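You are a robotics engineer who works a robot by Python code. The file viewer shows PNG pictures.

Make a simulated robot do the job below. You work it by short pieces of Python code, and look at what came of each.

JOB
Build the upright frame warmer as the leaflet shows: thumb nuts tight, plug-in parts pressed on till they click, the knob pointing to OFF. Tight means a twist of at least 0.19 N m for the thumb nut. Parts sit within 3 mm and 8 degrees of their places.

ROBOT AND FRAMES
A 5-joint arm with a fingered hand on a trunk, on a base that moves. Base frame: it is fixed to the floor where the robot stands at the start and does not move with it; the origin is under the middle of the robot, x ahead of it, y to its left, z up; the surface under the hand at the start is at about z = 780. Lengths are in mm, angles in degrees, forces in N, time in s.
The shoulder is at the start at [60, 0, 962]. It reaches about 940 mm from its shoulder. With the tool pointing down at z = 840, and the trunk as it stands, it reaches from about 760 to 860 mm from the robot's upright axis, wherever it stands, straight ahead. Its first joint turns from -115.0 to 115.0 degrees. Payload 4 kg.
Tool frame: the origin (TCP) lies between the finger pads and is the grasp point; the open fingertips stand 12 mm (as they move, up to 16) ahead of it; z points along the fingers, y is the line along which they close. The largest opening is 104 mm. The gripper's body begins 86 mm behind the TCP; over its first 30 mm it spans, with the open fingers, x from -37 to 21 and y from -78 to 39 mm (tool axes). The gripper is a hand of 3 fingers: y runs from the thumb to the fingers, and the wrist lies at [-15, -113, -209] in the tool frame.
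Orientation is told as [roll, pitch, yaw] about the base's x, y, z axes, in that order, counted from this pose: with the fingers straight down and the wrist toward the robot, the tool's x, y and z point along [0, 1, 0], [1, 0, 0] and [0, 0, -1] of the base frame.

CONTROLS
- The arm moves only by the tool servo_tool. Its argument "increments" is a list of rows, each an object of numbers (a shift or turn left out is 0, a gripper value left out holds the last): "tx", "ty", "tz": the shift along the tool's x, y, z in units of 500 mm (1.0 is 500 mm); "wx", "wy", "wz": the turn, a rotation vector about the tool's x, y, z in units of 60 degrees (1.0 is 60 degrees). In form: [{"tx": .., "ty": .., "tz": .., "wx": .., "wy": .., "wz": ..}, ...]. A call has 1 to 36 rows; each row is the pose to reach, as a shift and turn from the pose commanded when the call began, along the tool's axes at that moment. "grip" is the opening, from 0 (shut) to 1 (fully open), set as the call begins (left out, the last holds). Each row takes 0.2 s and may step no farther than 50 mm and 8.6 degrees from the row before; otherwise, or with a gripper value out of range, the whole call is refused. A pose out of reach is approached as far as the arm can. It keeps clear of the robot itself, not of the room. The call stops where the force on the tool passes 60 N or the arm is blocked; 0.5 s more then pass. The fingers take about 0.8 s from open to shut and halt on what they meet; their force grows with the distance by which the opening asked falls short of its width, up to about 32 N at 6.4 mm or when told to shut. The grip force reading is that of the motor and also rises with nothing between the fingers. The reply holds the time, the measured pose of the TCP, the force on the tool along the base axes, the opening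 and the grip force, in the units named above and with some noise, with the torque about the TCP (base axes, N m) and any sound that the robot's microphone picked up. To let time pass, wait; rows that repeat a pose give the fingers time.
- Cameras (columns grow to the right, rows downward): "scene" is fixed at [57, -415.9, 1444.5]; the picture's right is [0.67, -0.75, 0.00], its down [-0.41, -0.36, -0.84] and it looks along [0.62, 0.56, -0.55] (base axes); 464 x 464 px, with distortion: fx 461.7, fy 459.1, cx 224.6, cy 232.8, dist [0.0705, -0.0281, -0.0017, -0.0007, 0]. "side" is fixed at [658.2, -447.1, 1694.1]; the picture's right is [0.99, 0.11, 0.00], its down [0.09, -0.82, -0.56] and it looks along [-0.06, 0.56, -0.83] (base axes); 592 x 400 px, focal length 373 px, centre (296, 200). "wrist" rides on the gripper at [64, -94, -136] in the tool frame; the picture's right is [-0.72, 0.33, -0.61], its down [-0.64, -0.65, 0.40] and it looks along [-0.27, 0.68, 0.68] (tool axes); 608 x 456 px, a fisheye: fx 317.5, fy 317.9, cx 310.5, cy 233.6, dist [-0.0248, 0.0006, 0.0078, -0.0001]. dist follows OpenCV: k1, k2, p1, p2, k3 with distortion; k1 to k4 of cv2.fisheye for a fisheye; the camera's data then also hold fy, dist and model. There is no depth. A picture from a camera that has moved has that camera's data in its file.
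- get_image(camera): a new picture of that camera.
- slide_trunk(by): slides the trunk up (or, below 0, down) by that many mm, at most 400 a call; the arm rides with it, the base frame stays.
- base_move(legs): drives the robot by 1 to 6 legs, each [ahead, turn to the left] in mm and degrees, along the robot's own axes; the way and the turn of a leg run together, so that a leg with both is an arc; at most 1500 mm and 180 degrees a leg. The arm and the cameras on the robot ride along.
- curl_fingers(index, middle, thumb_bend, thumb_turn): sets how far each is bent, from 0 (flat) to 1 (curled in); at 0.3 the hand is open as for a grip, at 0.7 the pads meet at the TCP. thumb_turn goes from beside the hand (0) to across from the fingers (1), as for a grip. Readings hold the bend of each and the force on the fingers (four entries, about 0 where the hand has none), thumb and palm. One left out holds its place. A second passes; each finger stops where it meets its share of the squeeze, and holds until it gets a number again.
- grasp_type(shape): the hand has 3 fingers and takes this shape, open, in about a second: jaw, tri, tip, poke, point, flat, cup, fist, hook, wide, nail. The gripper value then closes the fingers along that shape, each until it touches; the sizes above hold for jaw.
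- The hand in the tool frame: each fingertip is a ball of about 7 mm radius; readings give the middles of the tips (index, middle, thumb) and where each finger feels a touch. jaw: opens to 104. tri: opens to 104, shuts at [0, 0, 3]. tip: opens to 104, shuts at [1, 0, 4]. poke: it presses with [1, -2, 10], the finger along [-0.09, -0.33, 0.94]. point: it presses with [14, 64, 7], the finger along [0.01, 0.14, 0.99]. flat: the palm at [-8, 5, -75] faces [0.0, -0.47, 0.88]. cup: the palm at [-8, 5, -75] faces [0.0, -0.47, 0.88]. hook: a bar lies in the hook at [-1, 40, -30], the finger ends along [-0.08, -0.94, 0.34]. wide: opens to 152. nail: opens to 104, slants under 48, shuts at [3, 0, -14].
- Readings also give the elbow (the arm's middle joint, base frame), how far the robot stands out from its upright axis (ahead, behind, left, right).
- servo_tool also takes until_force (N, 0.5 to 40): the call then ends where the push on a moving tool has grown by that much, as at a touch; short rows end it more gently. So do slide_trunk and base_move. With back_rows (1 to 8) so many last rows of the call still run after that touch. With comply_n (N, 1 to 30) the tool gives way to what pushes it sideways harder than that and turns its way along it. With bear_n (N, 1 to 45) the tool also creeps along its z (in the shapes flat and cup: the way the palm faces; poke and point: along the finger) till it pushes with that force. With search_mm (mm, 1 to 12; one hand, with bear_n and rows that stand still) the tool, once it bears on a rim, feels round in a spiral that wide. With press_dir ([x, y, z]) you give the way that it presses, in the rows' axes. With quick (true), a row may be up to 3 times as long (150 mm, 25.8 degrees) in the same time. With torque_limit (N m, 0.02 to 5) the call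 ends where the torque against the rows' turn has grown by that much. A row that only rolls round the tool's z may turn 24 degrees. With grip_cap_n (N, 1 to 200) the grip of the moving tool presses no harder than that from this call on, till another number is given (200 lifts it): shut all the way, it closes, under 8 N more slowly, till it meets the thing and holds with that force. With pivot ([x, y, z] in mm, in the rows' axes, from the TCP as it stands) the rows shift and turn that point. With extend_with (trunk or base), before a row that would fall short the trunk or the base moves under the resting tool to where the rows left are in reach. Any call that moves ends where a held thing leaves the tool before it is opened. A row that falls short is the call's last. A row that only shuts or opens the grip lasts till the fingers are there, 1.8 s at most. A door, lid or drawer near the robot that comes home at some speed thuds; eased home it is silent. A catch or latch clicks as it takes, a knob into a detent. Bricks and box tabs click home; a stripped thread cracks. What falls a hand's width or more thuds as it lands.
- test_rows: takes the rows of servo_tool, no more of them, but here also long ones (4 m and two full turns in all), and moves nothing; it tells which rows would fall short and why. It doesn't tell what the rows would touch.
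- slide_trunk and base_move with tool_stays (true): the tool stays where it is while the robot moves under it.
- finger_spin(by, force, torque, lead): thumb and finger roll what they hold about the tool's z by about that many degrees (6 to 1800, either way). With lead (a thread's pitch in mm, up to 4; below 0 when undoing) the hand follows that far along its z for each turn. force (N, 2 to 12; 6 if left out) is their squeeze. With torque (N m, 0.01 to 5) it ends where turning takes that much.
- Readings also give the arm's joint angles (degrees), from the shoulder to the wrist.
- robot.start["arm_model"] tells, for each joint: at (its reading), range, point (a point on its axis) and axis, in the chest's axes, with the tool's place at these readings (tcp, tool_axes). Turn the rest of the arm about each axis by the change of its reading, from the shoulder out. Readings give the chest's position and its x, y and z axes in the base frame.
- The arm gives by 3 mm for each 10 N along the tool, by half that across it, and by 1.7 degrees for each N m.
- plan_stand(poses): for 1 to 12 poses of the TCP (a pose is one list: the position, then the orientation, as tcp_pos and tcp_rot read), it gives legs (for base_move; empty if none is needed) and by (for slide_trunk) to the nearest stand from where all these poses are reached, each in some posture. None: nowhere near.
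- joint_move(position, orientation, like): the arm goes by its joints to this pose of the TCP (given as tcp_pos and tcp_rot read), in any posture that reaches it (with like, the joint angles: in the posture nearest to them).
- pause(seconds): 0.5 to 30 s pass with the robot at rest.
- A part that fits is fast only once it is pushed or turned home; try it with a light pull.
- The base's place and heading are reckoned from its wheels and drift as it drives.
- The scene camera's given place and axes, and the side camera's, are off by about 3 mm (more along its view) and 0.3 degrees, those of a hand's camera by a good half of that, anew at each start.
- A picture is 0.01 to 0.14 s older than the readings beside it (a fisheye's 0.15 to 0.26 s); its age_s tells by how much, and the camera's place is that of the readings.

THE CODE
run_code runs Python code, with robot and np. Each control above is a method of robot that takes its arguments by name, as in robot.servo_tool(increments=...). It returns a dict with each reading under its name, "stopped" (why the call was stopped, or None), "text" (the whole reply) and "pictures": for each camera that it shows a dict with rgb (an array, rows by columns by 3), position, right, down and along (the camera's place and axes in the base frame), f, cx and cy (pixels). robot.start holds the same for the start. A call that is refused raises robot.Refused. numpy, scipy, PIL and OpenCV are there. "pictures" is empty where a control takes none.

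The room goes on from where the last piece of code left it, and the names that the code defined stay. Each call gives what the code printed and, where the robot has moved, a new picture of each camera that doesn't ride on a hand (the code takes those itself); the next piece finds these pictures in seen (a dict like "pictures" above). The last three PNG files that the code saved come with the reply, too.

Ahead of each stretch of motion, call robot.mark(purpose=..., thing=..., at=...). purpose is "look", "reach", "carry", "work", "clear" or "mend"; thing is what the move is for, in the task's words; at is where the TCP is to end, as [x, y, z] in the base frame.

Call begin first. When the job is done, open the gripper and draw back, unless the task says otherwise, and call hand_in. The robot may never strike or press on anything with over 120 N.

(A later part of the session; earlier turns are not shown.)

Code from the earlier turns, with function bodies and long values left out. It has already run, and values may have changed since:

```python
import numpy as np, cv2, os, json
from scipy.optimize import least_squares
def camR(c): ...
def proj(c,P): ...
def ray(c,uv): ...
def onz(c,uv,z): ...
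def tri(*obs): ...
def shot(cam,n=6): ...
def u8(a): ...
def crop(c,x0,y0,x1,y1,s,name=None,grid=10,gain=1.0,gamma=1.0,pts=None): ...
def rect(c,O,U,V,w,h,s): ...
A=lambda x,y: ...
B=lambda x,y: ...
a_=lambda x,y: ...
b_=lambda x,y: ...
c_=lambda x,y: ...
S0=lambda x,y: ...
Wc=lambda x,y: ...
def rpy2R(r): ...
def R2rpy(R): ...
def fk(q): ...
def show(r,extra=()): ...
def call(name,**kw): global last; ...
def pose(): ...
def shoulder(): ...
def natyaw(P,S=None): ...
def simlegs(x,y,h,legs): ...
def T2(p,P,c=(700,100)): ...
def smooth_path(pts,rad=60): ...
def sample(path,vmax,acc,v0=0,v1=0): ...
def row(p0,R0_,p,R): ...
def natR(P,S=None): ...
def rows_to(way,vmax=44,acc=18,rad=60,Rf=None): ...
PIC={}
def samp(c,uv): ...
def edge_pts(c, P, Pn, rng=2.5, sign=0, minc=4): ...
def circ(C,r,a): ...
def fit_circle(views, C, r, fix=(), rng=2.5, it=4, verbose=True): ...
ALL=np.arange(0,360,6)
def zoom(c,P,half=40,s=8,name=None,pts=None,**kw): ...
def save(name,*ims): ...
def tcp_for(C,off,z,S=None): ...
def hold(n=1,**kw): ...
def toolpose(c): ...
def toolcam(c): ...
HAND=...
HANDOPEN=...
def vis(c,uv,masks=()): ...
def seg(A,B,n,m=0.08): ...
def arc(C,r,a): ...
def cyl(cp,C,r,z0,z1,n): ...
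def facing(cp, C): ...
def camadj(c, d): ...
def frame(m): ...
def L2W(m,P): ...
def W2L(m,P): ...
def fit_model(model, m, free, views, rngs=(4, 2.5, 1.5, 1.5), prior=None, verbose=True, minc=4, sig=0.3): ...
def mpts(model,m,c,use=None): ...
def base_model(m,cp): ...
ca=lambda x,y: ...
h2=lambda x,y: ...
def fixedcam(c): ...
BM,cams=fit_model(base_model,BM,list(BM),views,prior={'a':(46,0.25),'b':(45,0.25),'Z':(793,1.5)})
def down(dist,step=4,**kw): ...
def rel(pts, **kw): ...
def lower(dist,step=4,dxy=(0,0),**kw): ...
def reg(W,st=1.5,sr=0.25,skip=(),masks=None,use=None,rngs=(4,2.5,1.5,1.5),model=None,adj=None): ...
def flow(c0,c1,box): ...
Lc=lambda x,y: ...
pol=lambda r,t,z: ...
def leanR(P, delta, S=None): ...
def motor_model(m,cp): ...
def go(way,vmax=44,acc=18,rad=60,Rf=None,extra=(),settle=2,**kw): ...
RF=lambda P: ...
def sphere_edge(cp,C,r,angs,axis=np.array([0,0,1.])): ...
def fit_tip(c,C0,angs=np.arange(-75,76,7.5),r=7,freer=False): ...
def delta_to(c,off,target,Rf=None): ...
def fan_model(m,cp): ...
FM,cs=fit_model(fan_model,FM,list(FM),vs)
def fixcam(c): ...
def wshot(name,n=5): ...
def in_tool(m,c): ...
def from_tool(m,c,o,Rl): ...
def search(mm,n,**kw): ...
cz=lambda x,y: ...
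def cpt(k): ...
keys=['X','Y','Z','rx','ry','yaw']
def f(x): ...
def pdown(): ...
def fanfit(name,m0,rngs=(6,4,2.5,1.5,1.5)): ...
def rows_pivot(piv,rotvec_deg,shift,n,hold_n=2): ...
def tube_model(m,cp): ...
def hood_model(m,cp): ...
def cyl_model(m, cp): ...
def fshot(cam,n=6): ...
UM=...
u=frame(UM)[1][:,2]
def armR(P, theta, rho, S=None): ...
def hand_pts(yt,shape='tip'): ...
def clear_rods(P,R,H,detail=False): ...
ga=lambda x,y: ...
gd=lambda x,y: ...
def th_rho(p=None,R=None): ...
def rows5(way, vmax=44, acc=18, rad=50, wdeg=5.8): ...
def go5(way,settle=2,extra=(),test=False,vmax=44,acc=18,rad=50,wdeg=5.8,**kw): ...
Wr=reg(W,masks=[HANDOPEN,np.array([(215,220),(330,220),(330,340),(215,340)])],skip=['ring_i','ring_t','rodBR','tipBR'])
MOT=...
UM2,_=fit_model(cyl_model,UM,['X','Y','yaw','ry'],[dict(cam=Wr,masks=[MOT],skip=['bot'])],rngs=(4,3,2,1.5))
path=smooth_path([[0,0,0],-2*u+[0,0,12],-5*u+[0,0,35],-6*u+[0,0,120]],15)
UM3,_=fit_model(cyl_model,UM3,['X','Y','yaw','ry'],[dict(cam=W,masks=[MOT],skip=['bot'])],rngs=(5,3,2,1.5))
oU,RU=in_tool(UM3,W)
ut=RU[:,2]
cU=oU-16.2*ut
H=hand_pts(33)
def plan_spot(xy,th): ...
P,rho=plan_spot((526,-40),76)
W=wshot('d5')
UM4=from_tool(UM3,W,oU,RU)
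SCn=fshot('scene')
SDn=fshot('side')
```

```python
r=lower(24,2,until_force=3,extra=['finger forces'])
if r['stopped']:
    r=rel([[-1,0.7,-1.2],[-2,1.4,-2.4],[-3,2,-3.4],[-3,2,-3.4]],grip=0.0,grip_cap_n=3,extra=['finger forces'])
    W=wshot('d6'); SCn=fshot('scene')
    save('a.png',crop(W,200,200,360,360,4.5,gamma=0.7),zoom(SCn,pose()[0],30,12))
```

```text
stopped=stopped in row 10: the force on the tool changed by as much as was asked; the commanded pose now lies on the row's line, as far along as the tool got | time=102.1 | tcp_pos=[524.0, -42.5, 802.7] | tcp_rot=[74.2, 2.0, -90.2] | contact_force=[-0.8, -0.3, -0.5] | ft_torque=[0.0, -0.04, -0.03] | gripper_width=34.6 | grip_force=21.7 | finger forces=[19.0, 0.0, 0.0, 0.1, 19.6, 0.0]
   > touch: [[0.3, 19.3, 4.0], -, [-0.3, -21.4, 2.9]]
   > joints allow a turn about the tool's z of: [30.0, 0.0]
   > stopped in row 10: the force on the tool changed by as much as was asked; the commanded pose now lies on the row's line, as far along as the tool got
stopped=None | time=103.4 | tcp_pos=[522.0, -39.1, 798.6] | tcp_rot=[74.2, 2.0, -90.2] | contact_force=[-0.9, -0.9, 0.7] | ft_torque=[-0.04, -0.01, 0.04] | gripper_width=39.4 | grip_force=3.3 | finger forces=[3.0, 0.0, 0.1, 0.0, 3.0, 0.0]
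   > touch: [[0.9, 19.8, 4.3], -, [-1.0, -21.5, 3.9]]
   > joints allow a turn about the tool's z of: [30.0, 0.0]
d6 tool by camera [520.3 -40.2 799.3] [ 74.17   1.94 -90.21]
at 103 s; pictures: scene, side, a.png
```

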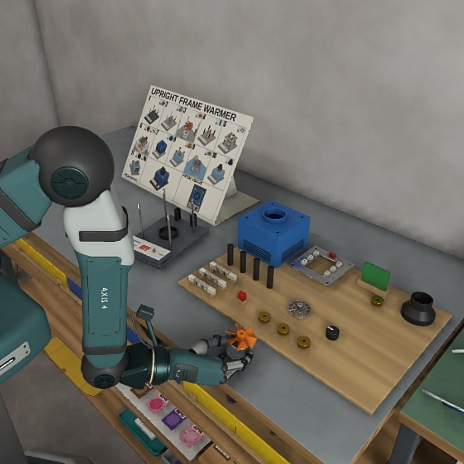

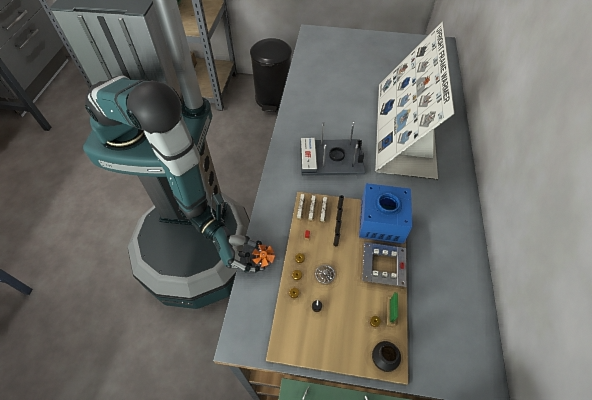

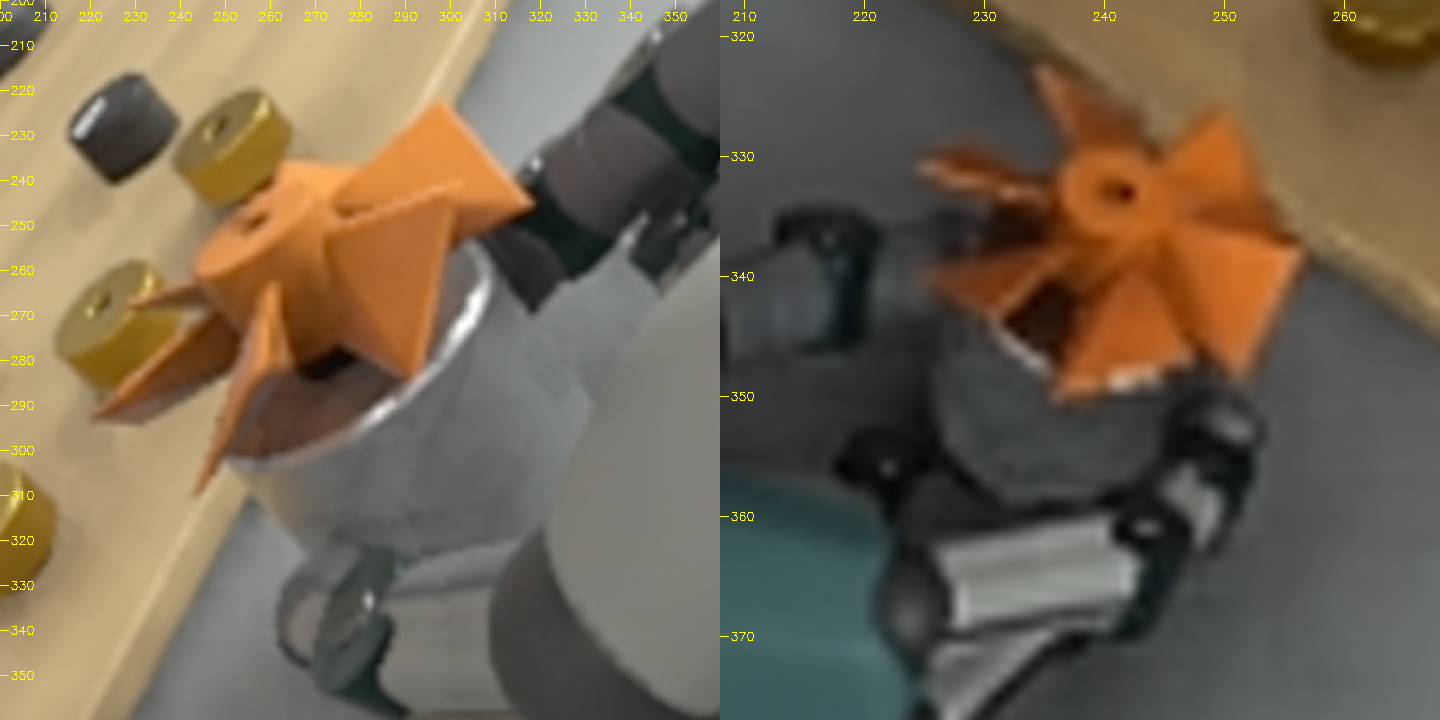

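```python
p5,R5=PIC['d5']['tcp']
im=u8(rect(SDn,p5+R5@[0,-80,-120],R5[:,2],R5[:,1],160,160,6)).copy()
for y in range(-80,81,10):
    cv2.putText(im,str(y),(2,(y+80)*6+4),0,0.4,(255,255,0),1)
    for z in range(-120,41,10): cv2.circle(im,((z+120)*6,(y+80)*6),1,(255,0,255),-1)
for z in range(-120,41,10): cv2.putText(im,str(z),((z+120)*6-8,12),0,0.4,(255,255,0),1)
save('b.png',im)
r=hold(1,grip=0.8,grip_cap_n=20)
p,_=pose()
r=go5([[p[0]-4,p[1],p[2]+62,74,80],[p[0],p[1],895,55,40],[p[0],p[1],880,37,0]],vmax=42,acc=14,rad=50,extra=['fingertips'])
W=wshot('d7'); crop(W,160,220,360,420,5,'a.png',gamma=0.7)
```

```text
stopped=None | time=104.8 | tcp_pos=[522.3, -39.1, 798.7] | tcp_rot=[74.3, 2.1, -90.2] | contact_force=[0.0, -0.4, -0.1] | ft_torque=[0.01, 0.03, 0.01] | gripper_width=83.7 | grip_force=0.0 | fingertips=[[-0.7, 49.6, 3.3], [-8.9, -3.7, -48.0], [-0.6, -51.1, 3.0]] | finger forces=[0.0, 0.0, 0.0, 0.0, 0.0, 0.2]
   > mean force: [-0.07, 0.03, -0.1]
   > joints allow a turn about the tool's z of: [30.0, 0.0]
stopped=None | time=108.7 | tcp_pos=[520.6, -40.6, 880.0] | tcp_rot=[-0.1, -0.2, -35.3] | contact_force=[0.0, -0.6, 0.2] | ft_torque=[-0.02, 0.01, -0.03] | gripper_width=83.6 | grip_force=0.0 | fingertips=[[-0.7, 49.6, 3.3], [-8.1, -3.2, -47.2], [-0.6, -51.1, 3.0]]
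   > mean force: [0.0, -0.22, -0.54]
   > joints allow a turn about the tool's z of: [0.0, 0.0]
d7 tool by camera [521.1 -40.6 880.1] [ -0.14  -0.09 -35.18]
at 109 s; pictures: scene, side, b.png, a.png
```

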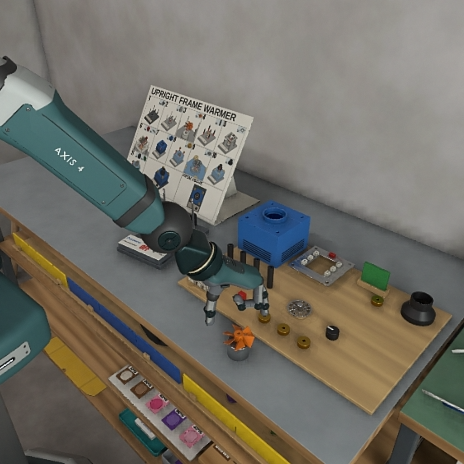

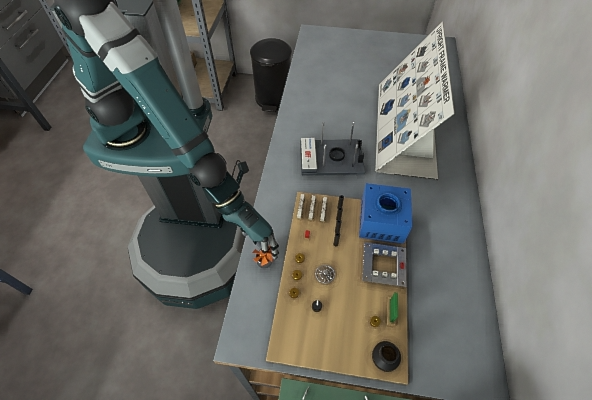

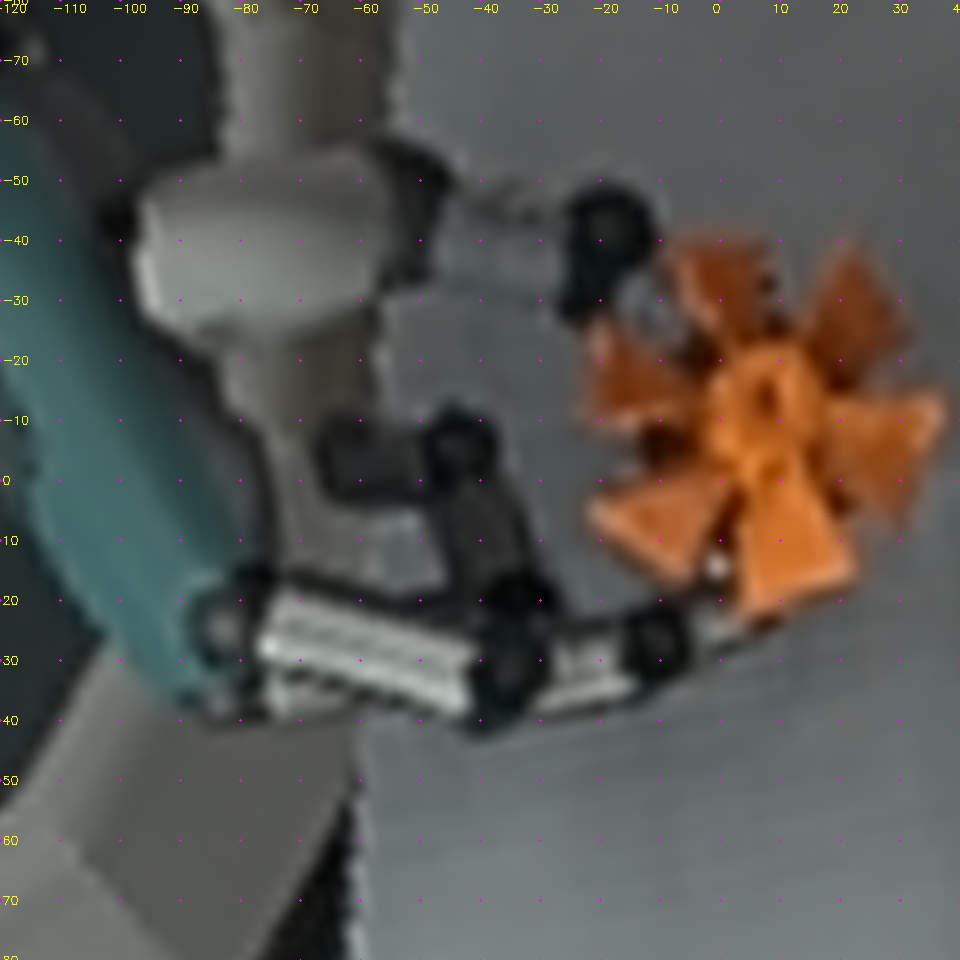

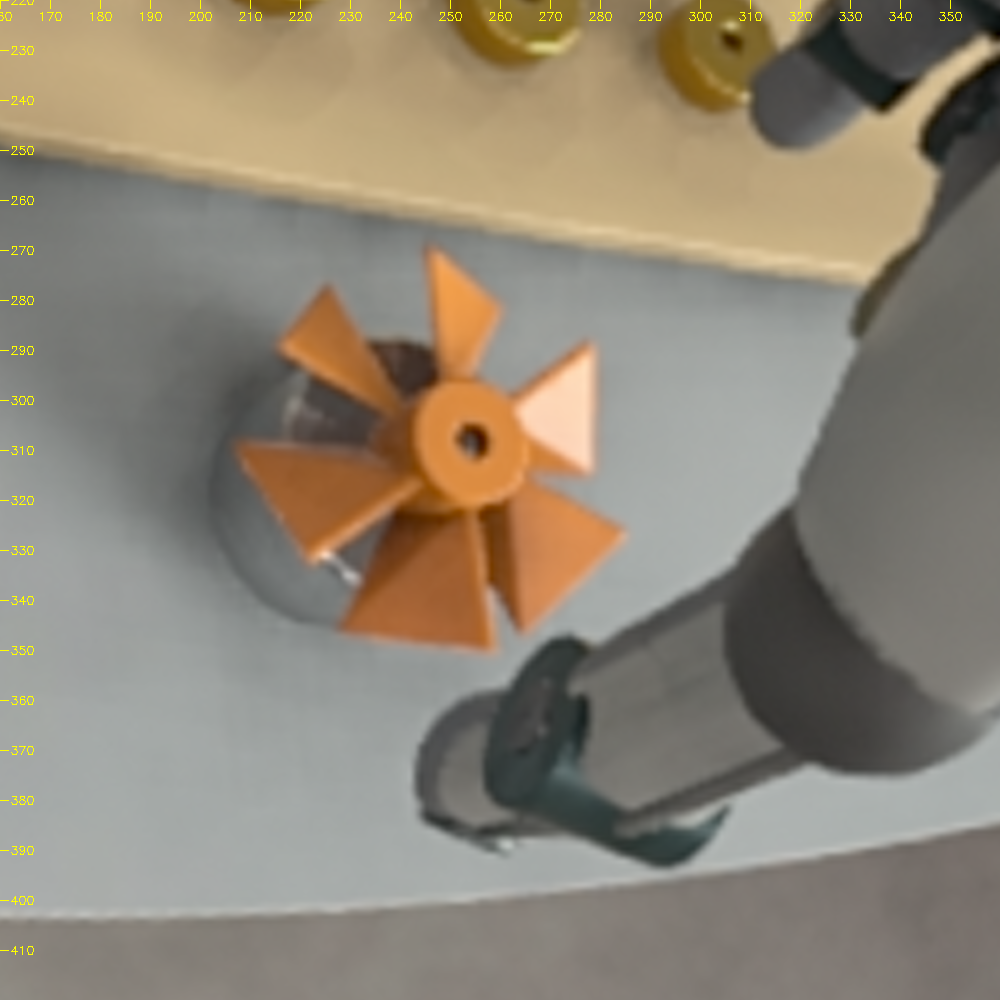

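```python
W=PIC['d7']; Z0=780+51
P0=onz(W,(254.6,308),Z0); m0=dict(FM); m0.update(X=P0[0],Y=P0[1],Z=Z0,yaw=-3,rx=0,ry=0)
def unit_model(m,cp):
    E=fan_model(m,cp); f=facing(cp,(0,0)); E['mbot']=arc([0,0,-m['H']],20.2,f+np.arange(-60,61,10)); return E
m0['H']=51
SCn=fshot('scene'); SDn=fshot('side')
UN,_=fit_model(unit_model,m0,['X','Y','yaw','H'],[dict(cam=W)],rngs=(5,3,2,1.5))
crop(W,190,255,300,365,8,'a.png',gamma=0.7,pts=mpts(unit_model,UN,W))
print('hand heading in the fan frame',(natyaw([UN['X'],UN['Y']])-UN['yaw'])%60-60)
robot.mark(purpose='mend',thing='motor',at=[round(UN['X']),round(UN['Y']),810])
r=call('grasp_type',shape='jaw')
d=delta_to(W,[-1.5,-0.5,0],[UN['X'],UN['Y'],810.5]); print(d)
p,_=pose(); G=p+d
r=go([[G[0],G[1],G[2]+35],G],vmax=24,acc=10,rad=20,grip=0.74,settle=1,extra=['fingertips'])
W=wshot('d8'); UN2,_=fit_model(unit_model,UN,['X','Y'],[dict(cam=W,masks=[HANDOPEN[[0,1,2,3,4,5,6,7,8,9,10,11,12,13,14,15,16,17,18]]+[12,0]])]); print(in_tool(UN2,W)[0])
crop(W,220,200,380,400,5,'b.png',gamma=0.7,pts=mpts(unit_model,UN2,W))
```

```text
{'X': '524.38±0.09', 'Y': '-40.21±0.09', 'yaw': '4.93±0.28', 'H': '52.88±0.69'}
  view n 114 med 0.21 adj [0. 0. 0. 0. 0. 0.]
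hand heading in the fan frame -40.20154538517567
[  4.54738229   1.35861504 -69.59498585]
stopped=None | time=111.4 | tcp_pos=[525.6, -38.8, 810.9] | tcp_rot=[0.0, -0.1, -35.2] | contact_force=[-0.6, -0.2, 0.0] | ft_torque=[-0.03, 0.01, -0.01] | gripper_width=76.1 | grip_force=0.0 | fingertips=[[5.6, 45.2, 4.4], [-11.5, 44.9, 4.0], [0.0, -46.0, 3.3]]
   > joints allow a turn about the tool's z of: [0.0, 0.0]
d8 tool by camera [524.8 -39.4 810.7] [  0.05   0.07 -35.16]
{'X': '523.56±0.10', 'Y': '-40.24±0.10'}
  view n 56 med 0.28 adj [0. 0. 0. 0. 0. 0.]
[ -1.36024996  -0.56449817 -20.29055438]
at 111 s; pictures: scene, side, a.png, b.png
```

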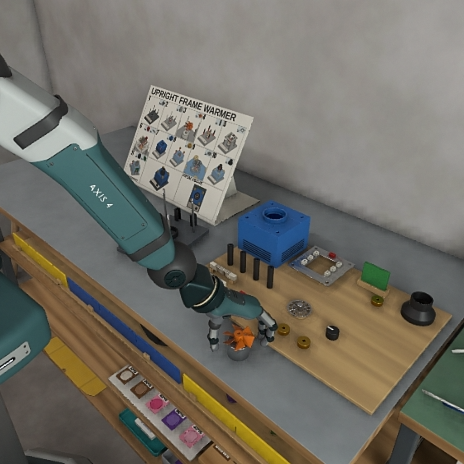

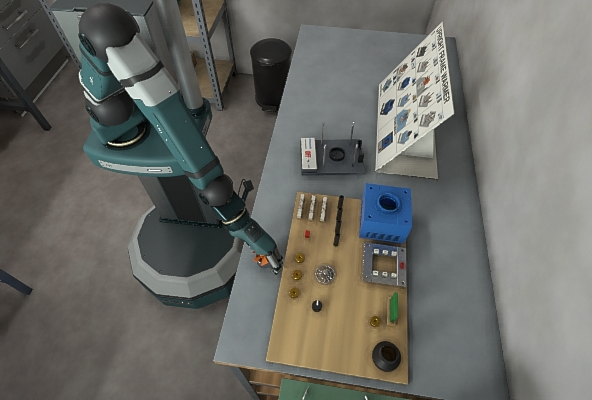

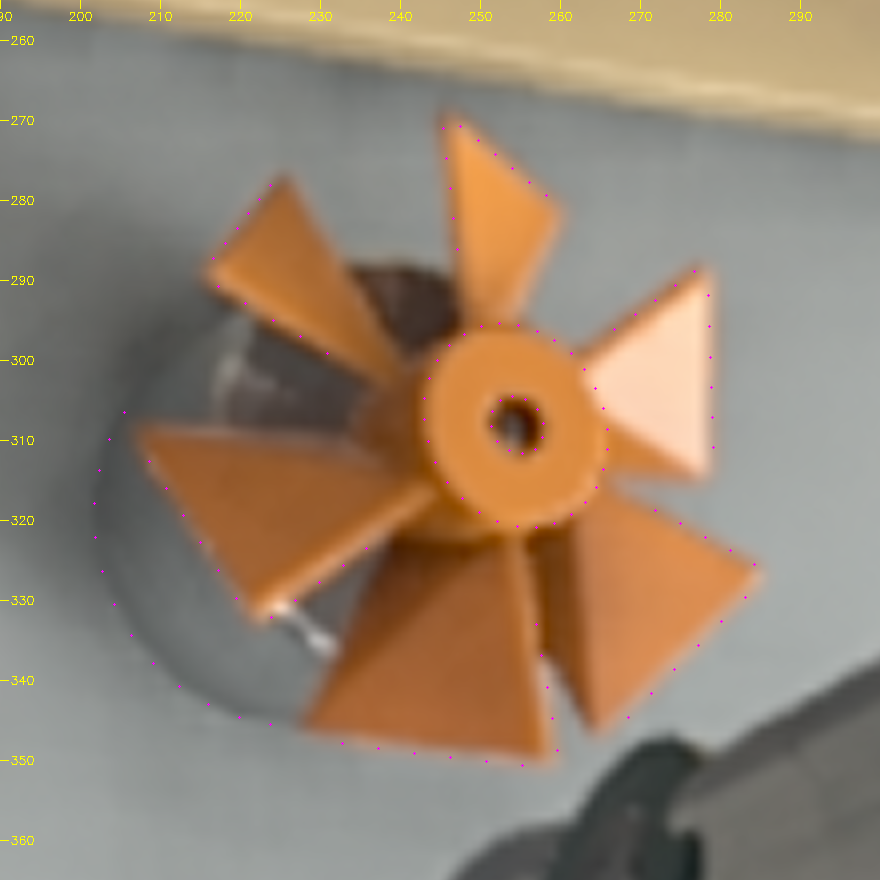

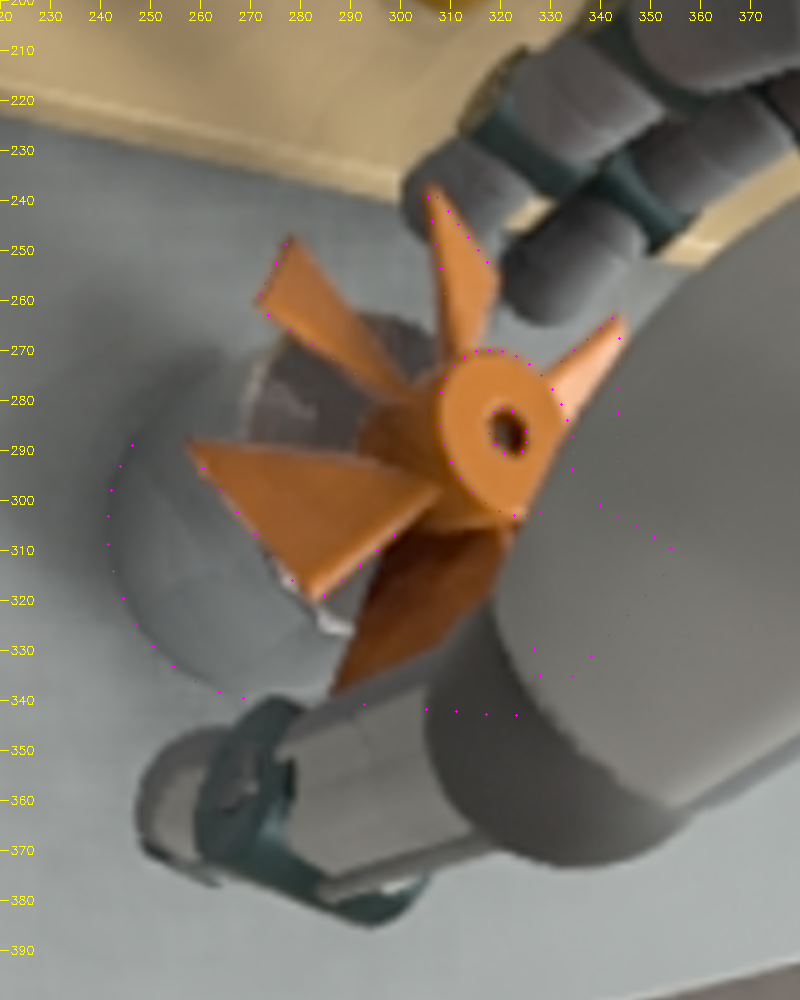

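```python
r=hold(4,grip=0.0,grip_cap_n=12)
W=wshot('d9'); TH4=np.array([(250,335),(285,315),(322,305),(335,270),(608,200),(608,456),(250,380)],np.float32)
UN3,_=fit_model(unit_model,UN2,['X','Y','yaw','rx','ry'],[dict(cam=W,masks=[TH4])]); print(in_tool(UN3,W)[0])
SCn=fshot('scene')
save('a.png',crop(W,220,200,380,400,4,gamma=0.7,pts=mpts(unit_model,UN3,W)),zoom(SCn,pose()[0],32,12))
```

```text
stopped=None | time=113.7 | tcp_pos=[525.6, -38.9, 810.5] | tcp_rot=[0.0, -0.1, -35.2] | contact_force=[-0.2, 0.6, -0.5] | ft_torque=[-0.02, 0.01, -0.01] | gripper_width=38.1 | grip_force=8.6 | fingertips=[[5.9, 21.8, 3.1], [-11.4, 22.1, 4.1], [0.7, -28.5, 2.6]] | finger forces=[4.8, 4.6, 0.1, 0.0, 9.0, 0.0]
   > mean force: [-0.09, 0.07, 0.06]
   > touch: [[4.0, 21.8, -2.8], [-9.4, 18.7, 3.0], [-0.8, -23.3, 0.7]]
   > joints allow a turn about the tool's z of: [0.0, 0.0]
d9 tool by camera [524.8 -39.5 810.4] [  0.05   0.07 -35.16]
{'X': '524.12±0.19', 'Y': '-38.85±0.16', 'yaw': '-0.42±0.46', 'rx': '-2.45±0.43', 'ry': '1.92±0.47'}
  view n 30 med 0.34 adj [0. 0. 0. 0. 0. 0.]
[  0.19766911  -0.94374148 -20.59277124]
at 114 s; pictures: scene, side, a.png
```

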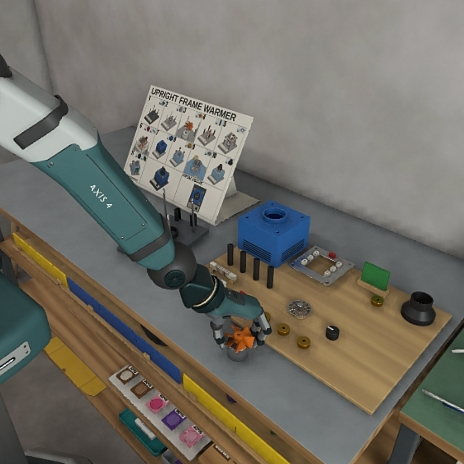

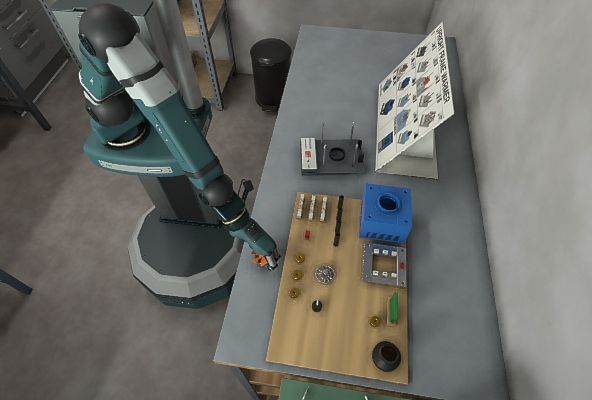

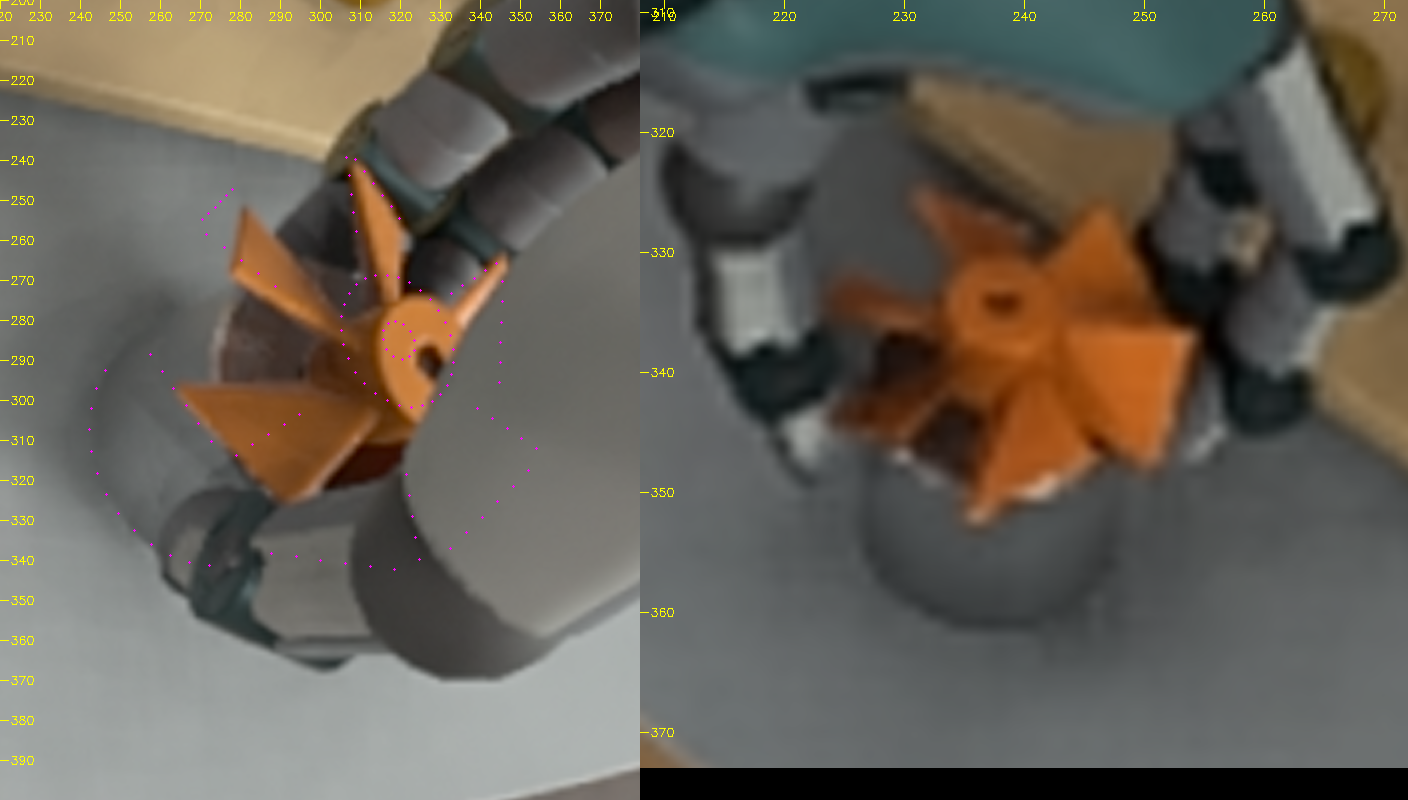

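```python
c4=lambda x,y:(220+x/4,200+y/4)
c0=PIC['d8']
for k in range(6): print(k,proj(c0,L2W(UN2,cpt((k,'t')))).round(),proj(c0,L2W(UN2,cpt((k,'l')))).round())
cor={(0,'t'):c4(352,157),(0,'l'):c4(410,243),(1,'t'):c4(231,270),(1,'l'):c4(245,207),(2,'t'):c4(292,503),(2,'l'):c4(170,385),(5,'t'):c4(503,256)}
def f(x):
    m=dict(UN2); m.update(zip(keys,x)); return np.concatenate([proj(W,L2W(m,cpt(k)))-uv for k,uv in cor.items()]+[proj(W,L2W(m,[0,0,0]))-c4(432,360),[(x[2]-832.5)/2]])
s=least_squares(f,[UN2[k] for k in keys],loss='soft_l1'); print(s.x.round(1),s.fun.round(1))
UN3=dict(UN2); UN3.update(zip(keys,s.x)); UN3['H']=52
TH4=np.array([(256,338),(268,320),(285,318),(295,325),(318,316),(322,300),(335,276),(608,200),(608,456),(256,380)],np.float32)
UN3,_=fit_model(unit_model,UN3,keys,[dict(cam=W,masks=[TH4]),dict(cam=SCn,st=3,sr=0.05,skip=['hole'],rs=0.8)],rngs=(2.5,2,1.5,1.5))
ax=frame(UN3)[1][:,2]; oN,RN=in_tool(UN3,W); print('axis',ax.round(3),np.degrees(np.arccos(ax[2])),'in tool',oN.round(1),RN[:,2].round(3),'bottom',L2W(UN3,[0,0,-52]))
save('a.png',crop(W,220,200,380,400,5,gamma=0.7,pts=mpts(unit_model,UN3,W)))
```

```text
0 [305. 236.] [319. 255.]
1 [271. 261.] [278. 247.]
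2 [282. 321.] [257. 289.]
3 [330. 343.] [286. 340.]
4 [356. 311.] [330. 339.]
5 [344. 262.] [343. 297.]
[521.2 -42.8 832.5   2.2   2.3   7.3] [-0.   1.3 -1.2 -2.3 -0.8 -0.7  0.   0.4 -0.1  0.8  1.4 -0.5  0.8  0.6
  0.  -0.3  0. ]
{'X': '520.19±0.19', 'Y': '-41.44±0.40', 'Z': '833.62±0.49', 'rx': '2.81±0.29', 'ry': '-2.06±0.37', 'yaw': '9.48±0.29'}
  view n 60 med 0.18 adj [0. 0. 0. 0. 0. 0.]
  view n 104 med 0.25 adj [-0.27 -3.31  0.66 -0.01  0.   -0.01]
axis [-0.027 -0.054  0.998] 3.484435052235356 in tool [ -4.2  -2.7 -23.2] [-0.059  0.008 -0.998] bottom [521.61230978 -38.62146795 781.71941354]
at 114 s; pictures: a.png
```

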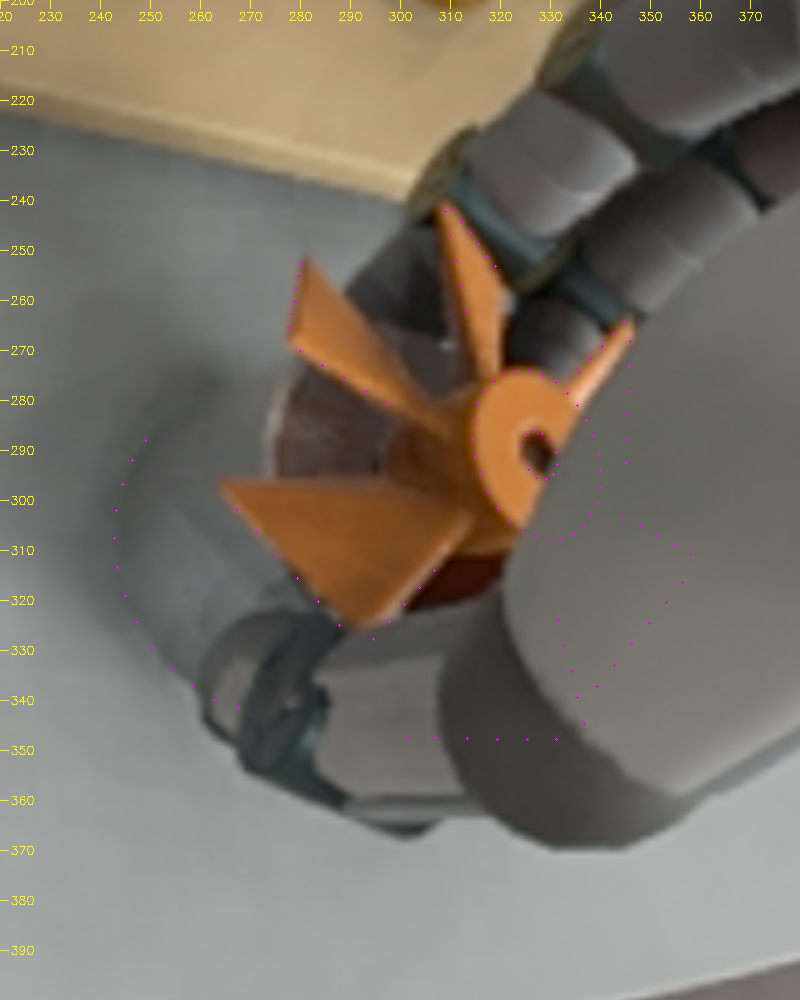

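```python
def upright(P,ut,x0=(37,0)):
    s=least_squares(lambda x:(armR(P,x[0],x[1])@ut)[:2],x0); return s.x
RC=np.array([BM['X'],BM['Y'],BM['Z']]); botN=oN-52*RN[:,2]
th,rho=upright(RC,RN[:,2]); R=armR(RC,th,rho); G=RC+[0,0,30]-R@botN; print(th,rho,G)
robot.mark(purpose='mend',thing='motor',at=[float(x) for x in (G-[0,0,30]).round()])
p,_=pose()
r=go5([[p[0],p[1],880,37,0],[620,170,945,th,rho],[G[0],G[1],950,th,rho],[*G,th,rho]],vmax=40,acc=12,rad=40,extra=['fingertips','finger forces'])
W=wshot('d10'); UMASK=np.array([(235,230),(350,230),(350,380),(235,380)])
Wr=reg(W,masks=[HAND,UMASK],skip=['rodBR','tipBR','tipBL','ring_i','ring_t','panel2'])
UN4=from_tool(UN3,Wr,oN,RN); SCn=fshot('scene'); SDn=fshot('side')
UN4,_=fit_model(unit_model,UN4,keys,[dict(cam=Wr,masks=[TH4])],rngs=(4,2.5,2,1.5),prior={'Z':(UN4['Z'],0.7)})
ax=frame(UN4)[1][:,2]; print('axis',ax.round(3),'in tool',in_tool(UN4,Wr)[0].round(1),'bottom',L2W(UN4,[0,0,-52]).round(1),'ring',RC.round(1))
save('a.png',crop(Wr,200,200,380,400,4.5,gamma=0.7,pts=mpts(unit_model,UN4,Wr)),zoom(SCn,G-[0,0,15],25,14,gamma=0.7,pts=np.r_[circ(L2W(UN4,[0,0,-52]),20.2,ALL)]))
```

```text
37.567345583536536 -5.585330880425456 [699.63592246 344.98757491 855.4209252 ]
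stopped=None | time=117.8 | tcp_pos=[698.4, 346.2, 856.5] | tcp_rot=[-3.2, -0.1, 12.4] | contact_force=[-0.2, -0.5, -2.0] | ft_torque=[0.0, -0.01, -0.03] | gripper_width=35.3 | grip_force=12.0 | fingertips=[[6.8, 20.9, 2.4], [-12.1, 20.8, 4.1], [0.7, -27.4, 3.5]] | finger forces=[6.4, 6.5, 0.0, 0.1, 12.7, 0.0]
   > mean force: [0.18, -0.13, -1.91]
   > touch: [[5.2, 20.6, -3.1], [-8.8, 17.2, 3.9], [-2.4, -23.5, 1.2]]
   > joints allow a turn about the tool's z of: [0.0, 0.0]
d10 tool by camera [698.3 345.2 856.2] [-3.23 -0.1  12.36]
{}
  view n 115 med 0.19 adj [-0.36  1.26  0.3   0.04  0.13  0.06]
  tool [697.96 346.48 856.5 ] [-3.17  0.02 12.42]
{'X': '695.52±0.37', 'Y': '342.46±0.19', 'Z': '879.48±0.43', 'rx': '1.68±0.26', 'ry': '-0.18±0.36', 'yaw': '57.28±0.38'}
  view n 63 med 0.21 adj [0. 0. 0. 0. 0. 0.]
axis [ 0.023 -0.018  1.   ] in tool [ -4.7  -3.3 -22.8] bottom [694.3 343.4 827.5] ring [697.4 341.7 796.8]
at 118 s; pictures: scene, side, a.png
```

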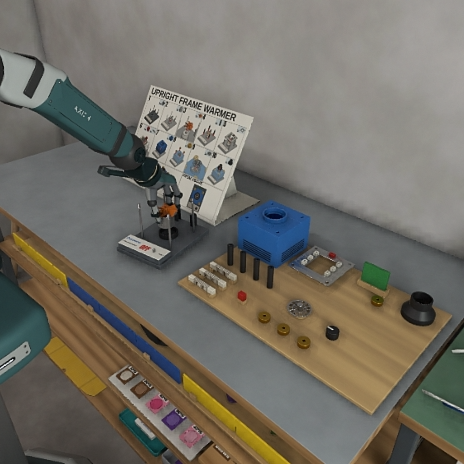

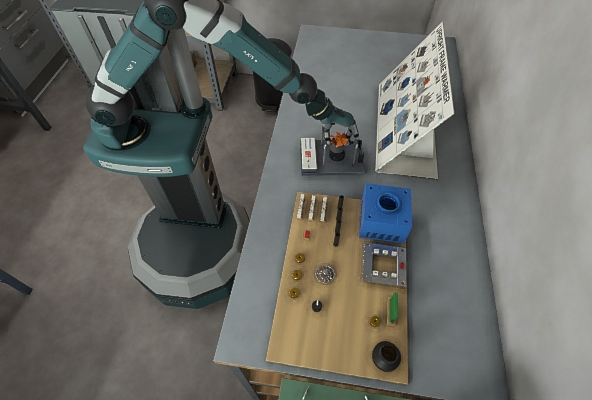

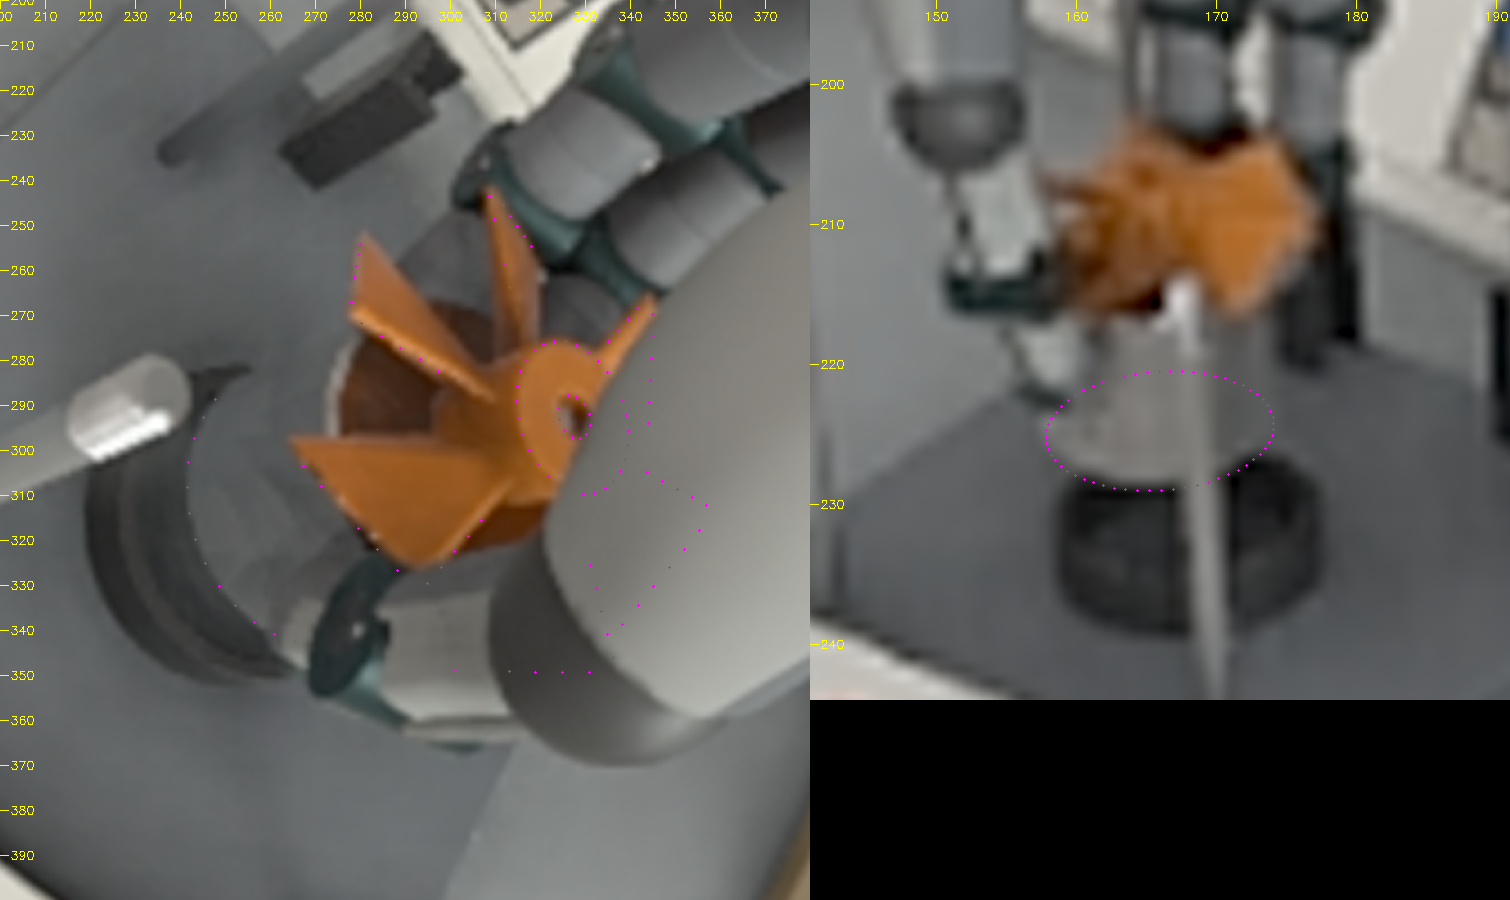

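```python
dx,dy=2.6,-1.3
r=rel([[dx*.5,dy*.5,-4],[dx,dy,-8],[dx,dy,-12]]+[[dx,dy,-12-2*k] for k in range(1,13)],until_force=5,extra=['finger forces'])
W=wshot('d11'); Wr=reg(W,masks=[HAND,UMASK],skip=['rodBR','tipBR','tipBL','ring_i','ring_t','panel2'])
o_,R_=in_tool(UN4,reg(PIC['d10'],masks=[HAND,UMASK],skip=['rodBR','tipBR','tipBL','ring_i','ring_t','panel2'])); UN5=from_tool(UN4,Wr,o_,R_)
UN5,_=fit_model(unit_model,UN5,keys,[dict(cam=Wr,masks=[TH4])],rngs=(3,2,1.5),prior={'Z':(UN5['Z'],0.7)})
print('axis',frame(UN5)[1][:,2].round(3),'bottom',L2W(UN5,[0,0,-52]).round(1))
crop(Wr,210,230,340,370,7,'a.png',gamma=0.6)
```

```text
stopped=stopped in row 11: the force on the tool changed by as much as was asked; the commanded pose now lies on the row's line, as far along as the tool got | time=120.4 | tcp_pos=[701.6, 344.3, 834.5] | tcp_rot=[-3.3, -0.1, 12.3] | contact_force=[-0.3, -0.2, 0.1] | ft_torque=[0.0, 0.05, -0.01] | gripper_width=35.3 | grip_force=12.1 | finger forces=[6.5, 6.7, 0.0, 0.0, 12.9, 0.0]
   > touch: [[4.5, 20.9, -3.0], [-8.7, 17.2, 4.3], [-1.4, -25.1, 1.9]]
   > joints allow a turn about the tool's z of: [0.0, 0.0]
   > stopped in row 11: the force on the tool changed by as much as was asked; the commanded pose now lies on the row's line, as far along as the tool got
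d11 tool by camera [701.5 343.6 835.9] [-3.37  0.06 12.27]
{}
  view n 104 med 0.17 adj [-0.15  0.82  0.07  0.    0.22  0.08]
  tool [701.31 344.41 835.98] [-3.32  0.27 12.36]
{}
  view n 115 med 0.19 adj [-0.36  1.26  0.3   0.04  0.13  0.06]
  tool [697.96 346.48 856.5 ] [-3.17  0.02 12.42]
{'X': '699.22±0.37', 'Y': '340.44±0.19', 'Z': '859.05±0.43', 'rx': '1.71±0.29', 'ry': '1.08±0.48', 'yaw': '57.10±0.36'}
  view n 59 med 0.2 adj [0. 0. 0. 0. 0. 0.]
axis [ 0.035 -0.     0.999] bottom [697.4 340.5 807.1]
at 120 s; pictures: scene, side, a.png
```

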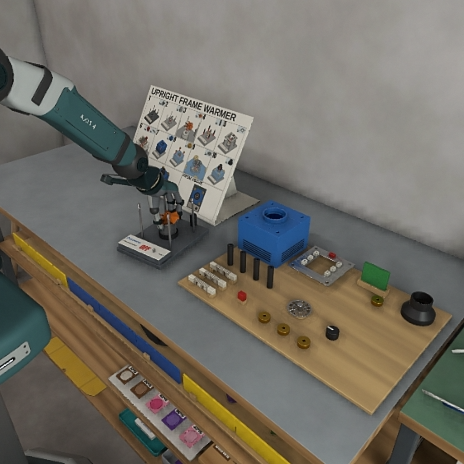

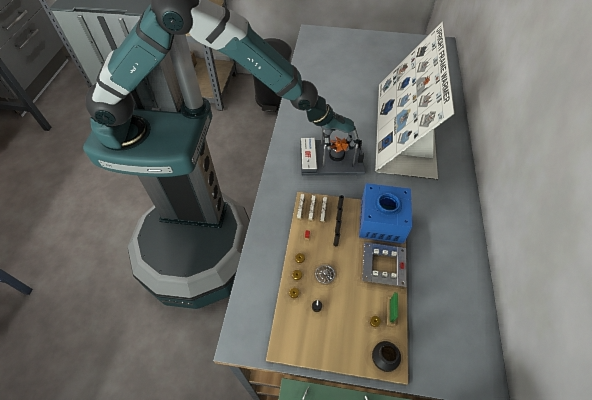

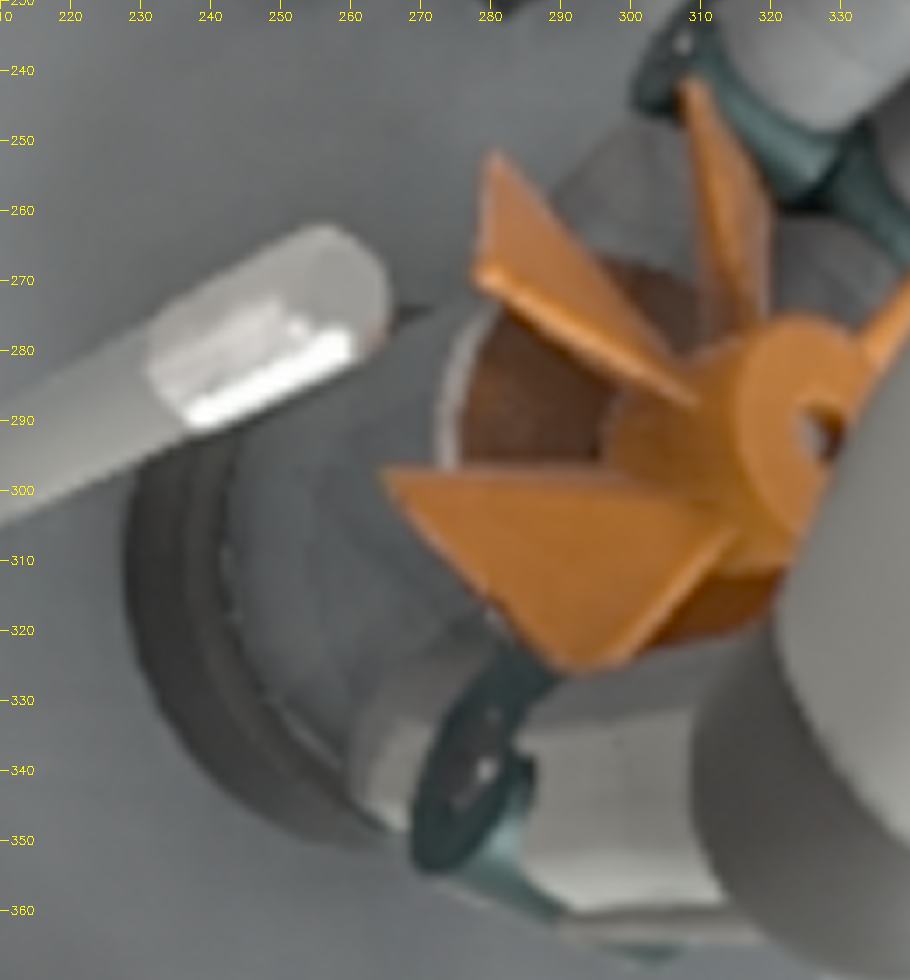

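```python
r=rel([[-0.1*k,0.4*k,0] for k in range(1,6)]+[[-0.5,2.0,0]]*4,bear_n=3.5,press_dir=pdown(),extra=['finger forces'])
W=wshot('d12'); Wr=reg(W,masks=[HAND,UMASK],skip=['rodBR','tipBR','tipBL','ring_i','ring_t','panel2'])
UN5=from_tool(UN4,Wr,o_,R_)
UN5,_=fit_model(unit_model,UN5,keys,[dict(cam=Wr,masks=[TH4],skip=['mbot'])],rngs=(3,2,1.5),prior={'Z':(UN5['Z'],0.7)})
print('axis',frame(UN5)[1][:,2].round(3),'bottom',L2W(UN5,[0,0,-52]).round(1))
crop(Wr,210,230,340,370,7,'a.png',gamma=0.6)
```

```text
stopped=None | time=122.6 | tcp_pos=[702.1, 347.1, 829.7] | tcp_rot=[-3.3, -0.2, 12.4] | contact_force=[1.0, -2.5, -1.2] | ft_torque=[-0.02, -0.01, 0.03] | gripper_width=35.1 | grip_force=12.2 | finger forces=[6.2, 7.7, 0.0, 0.0, 11.5, 0.0]
   > mean force: [1.83, -1.19, -1.24]
   > touch: [[4.8, 22.1, -3.4], [-9.7, 18.3, 3.8], [-1.5, -24.8, 0.4]]
   > joints allow a turn about the tool's z of: [0.0, 0.0]
d12 tool by camera [701.6 345.7 831.1] [-3.28 -0.2  12.35]
{}
  view n 100 med 0.15 adj [-1.4   0.71  0.65 -0.04  0.26  0.09]
  tool [700.17 346.46 831.77] [-3.27  0.06 12.45]
{'X': '698.58±0.57', 'Y': '342.65±0.26', 'Z': '854.86±0.58', 'rx': '-0.56±0.71', 'ry': '2.54±0.78', 'yaw': '58.13±0.42'}
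  view n 49 med 0.19 adj [0. 0. 0. 0. 0. 0.]
axis [0.015 0.043 0.999] bottom [697.8 340.4 802.9]
at 123 s; pictures: scene, side, a.png
```

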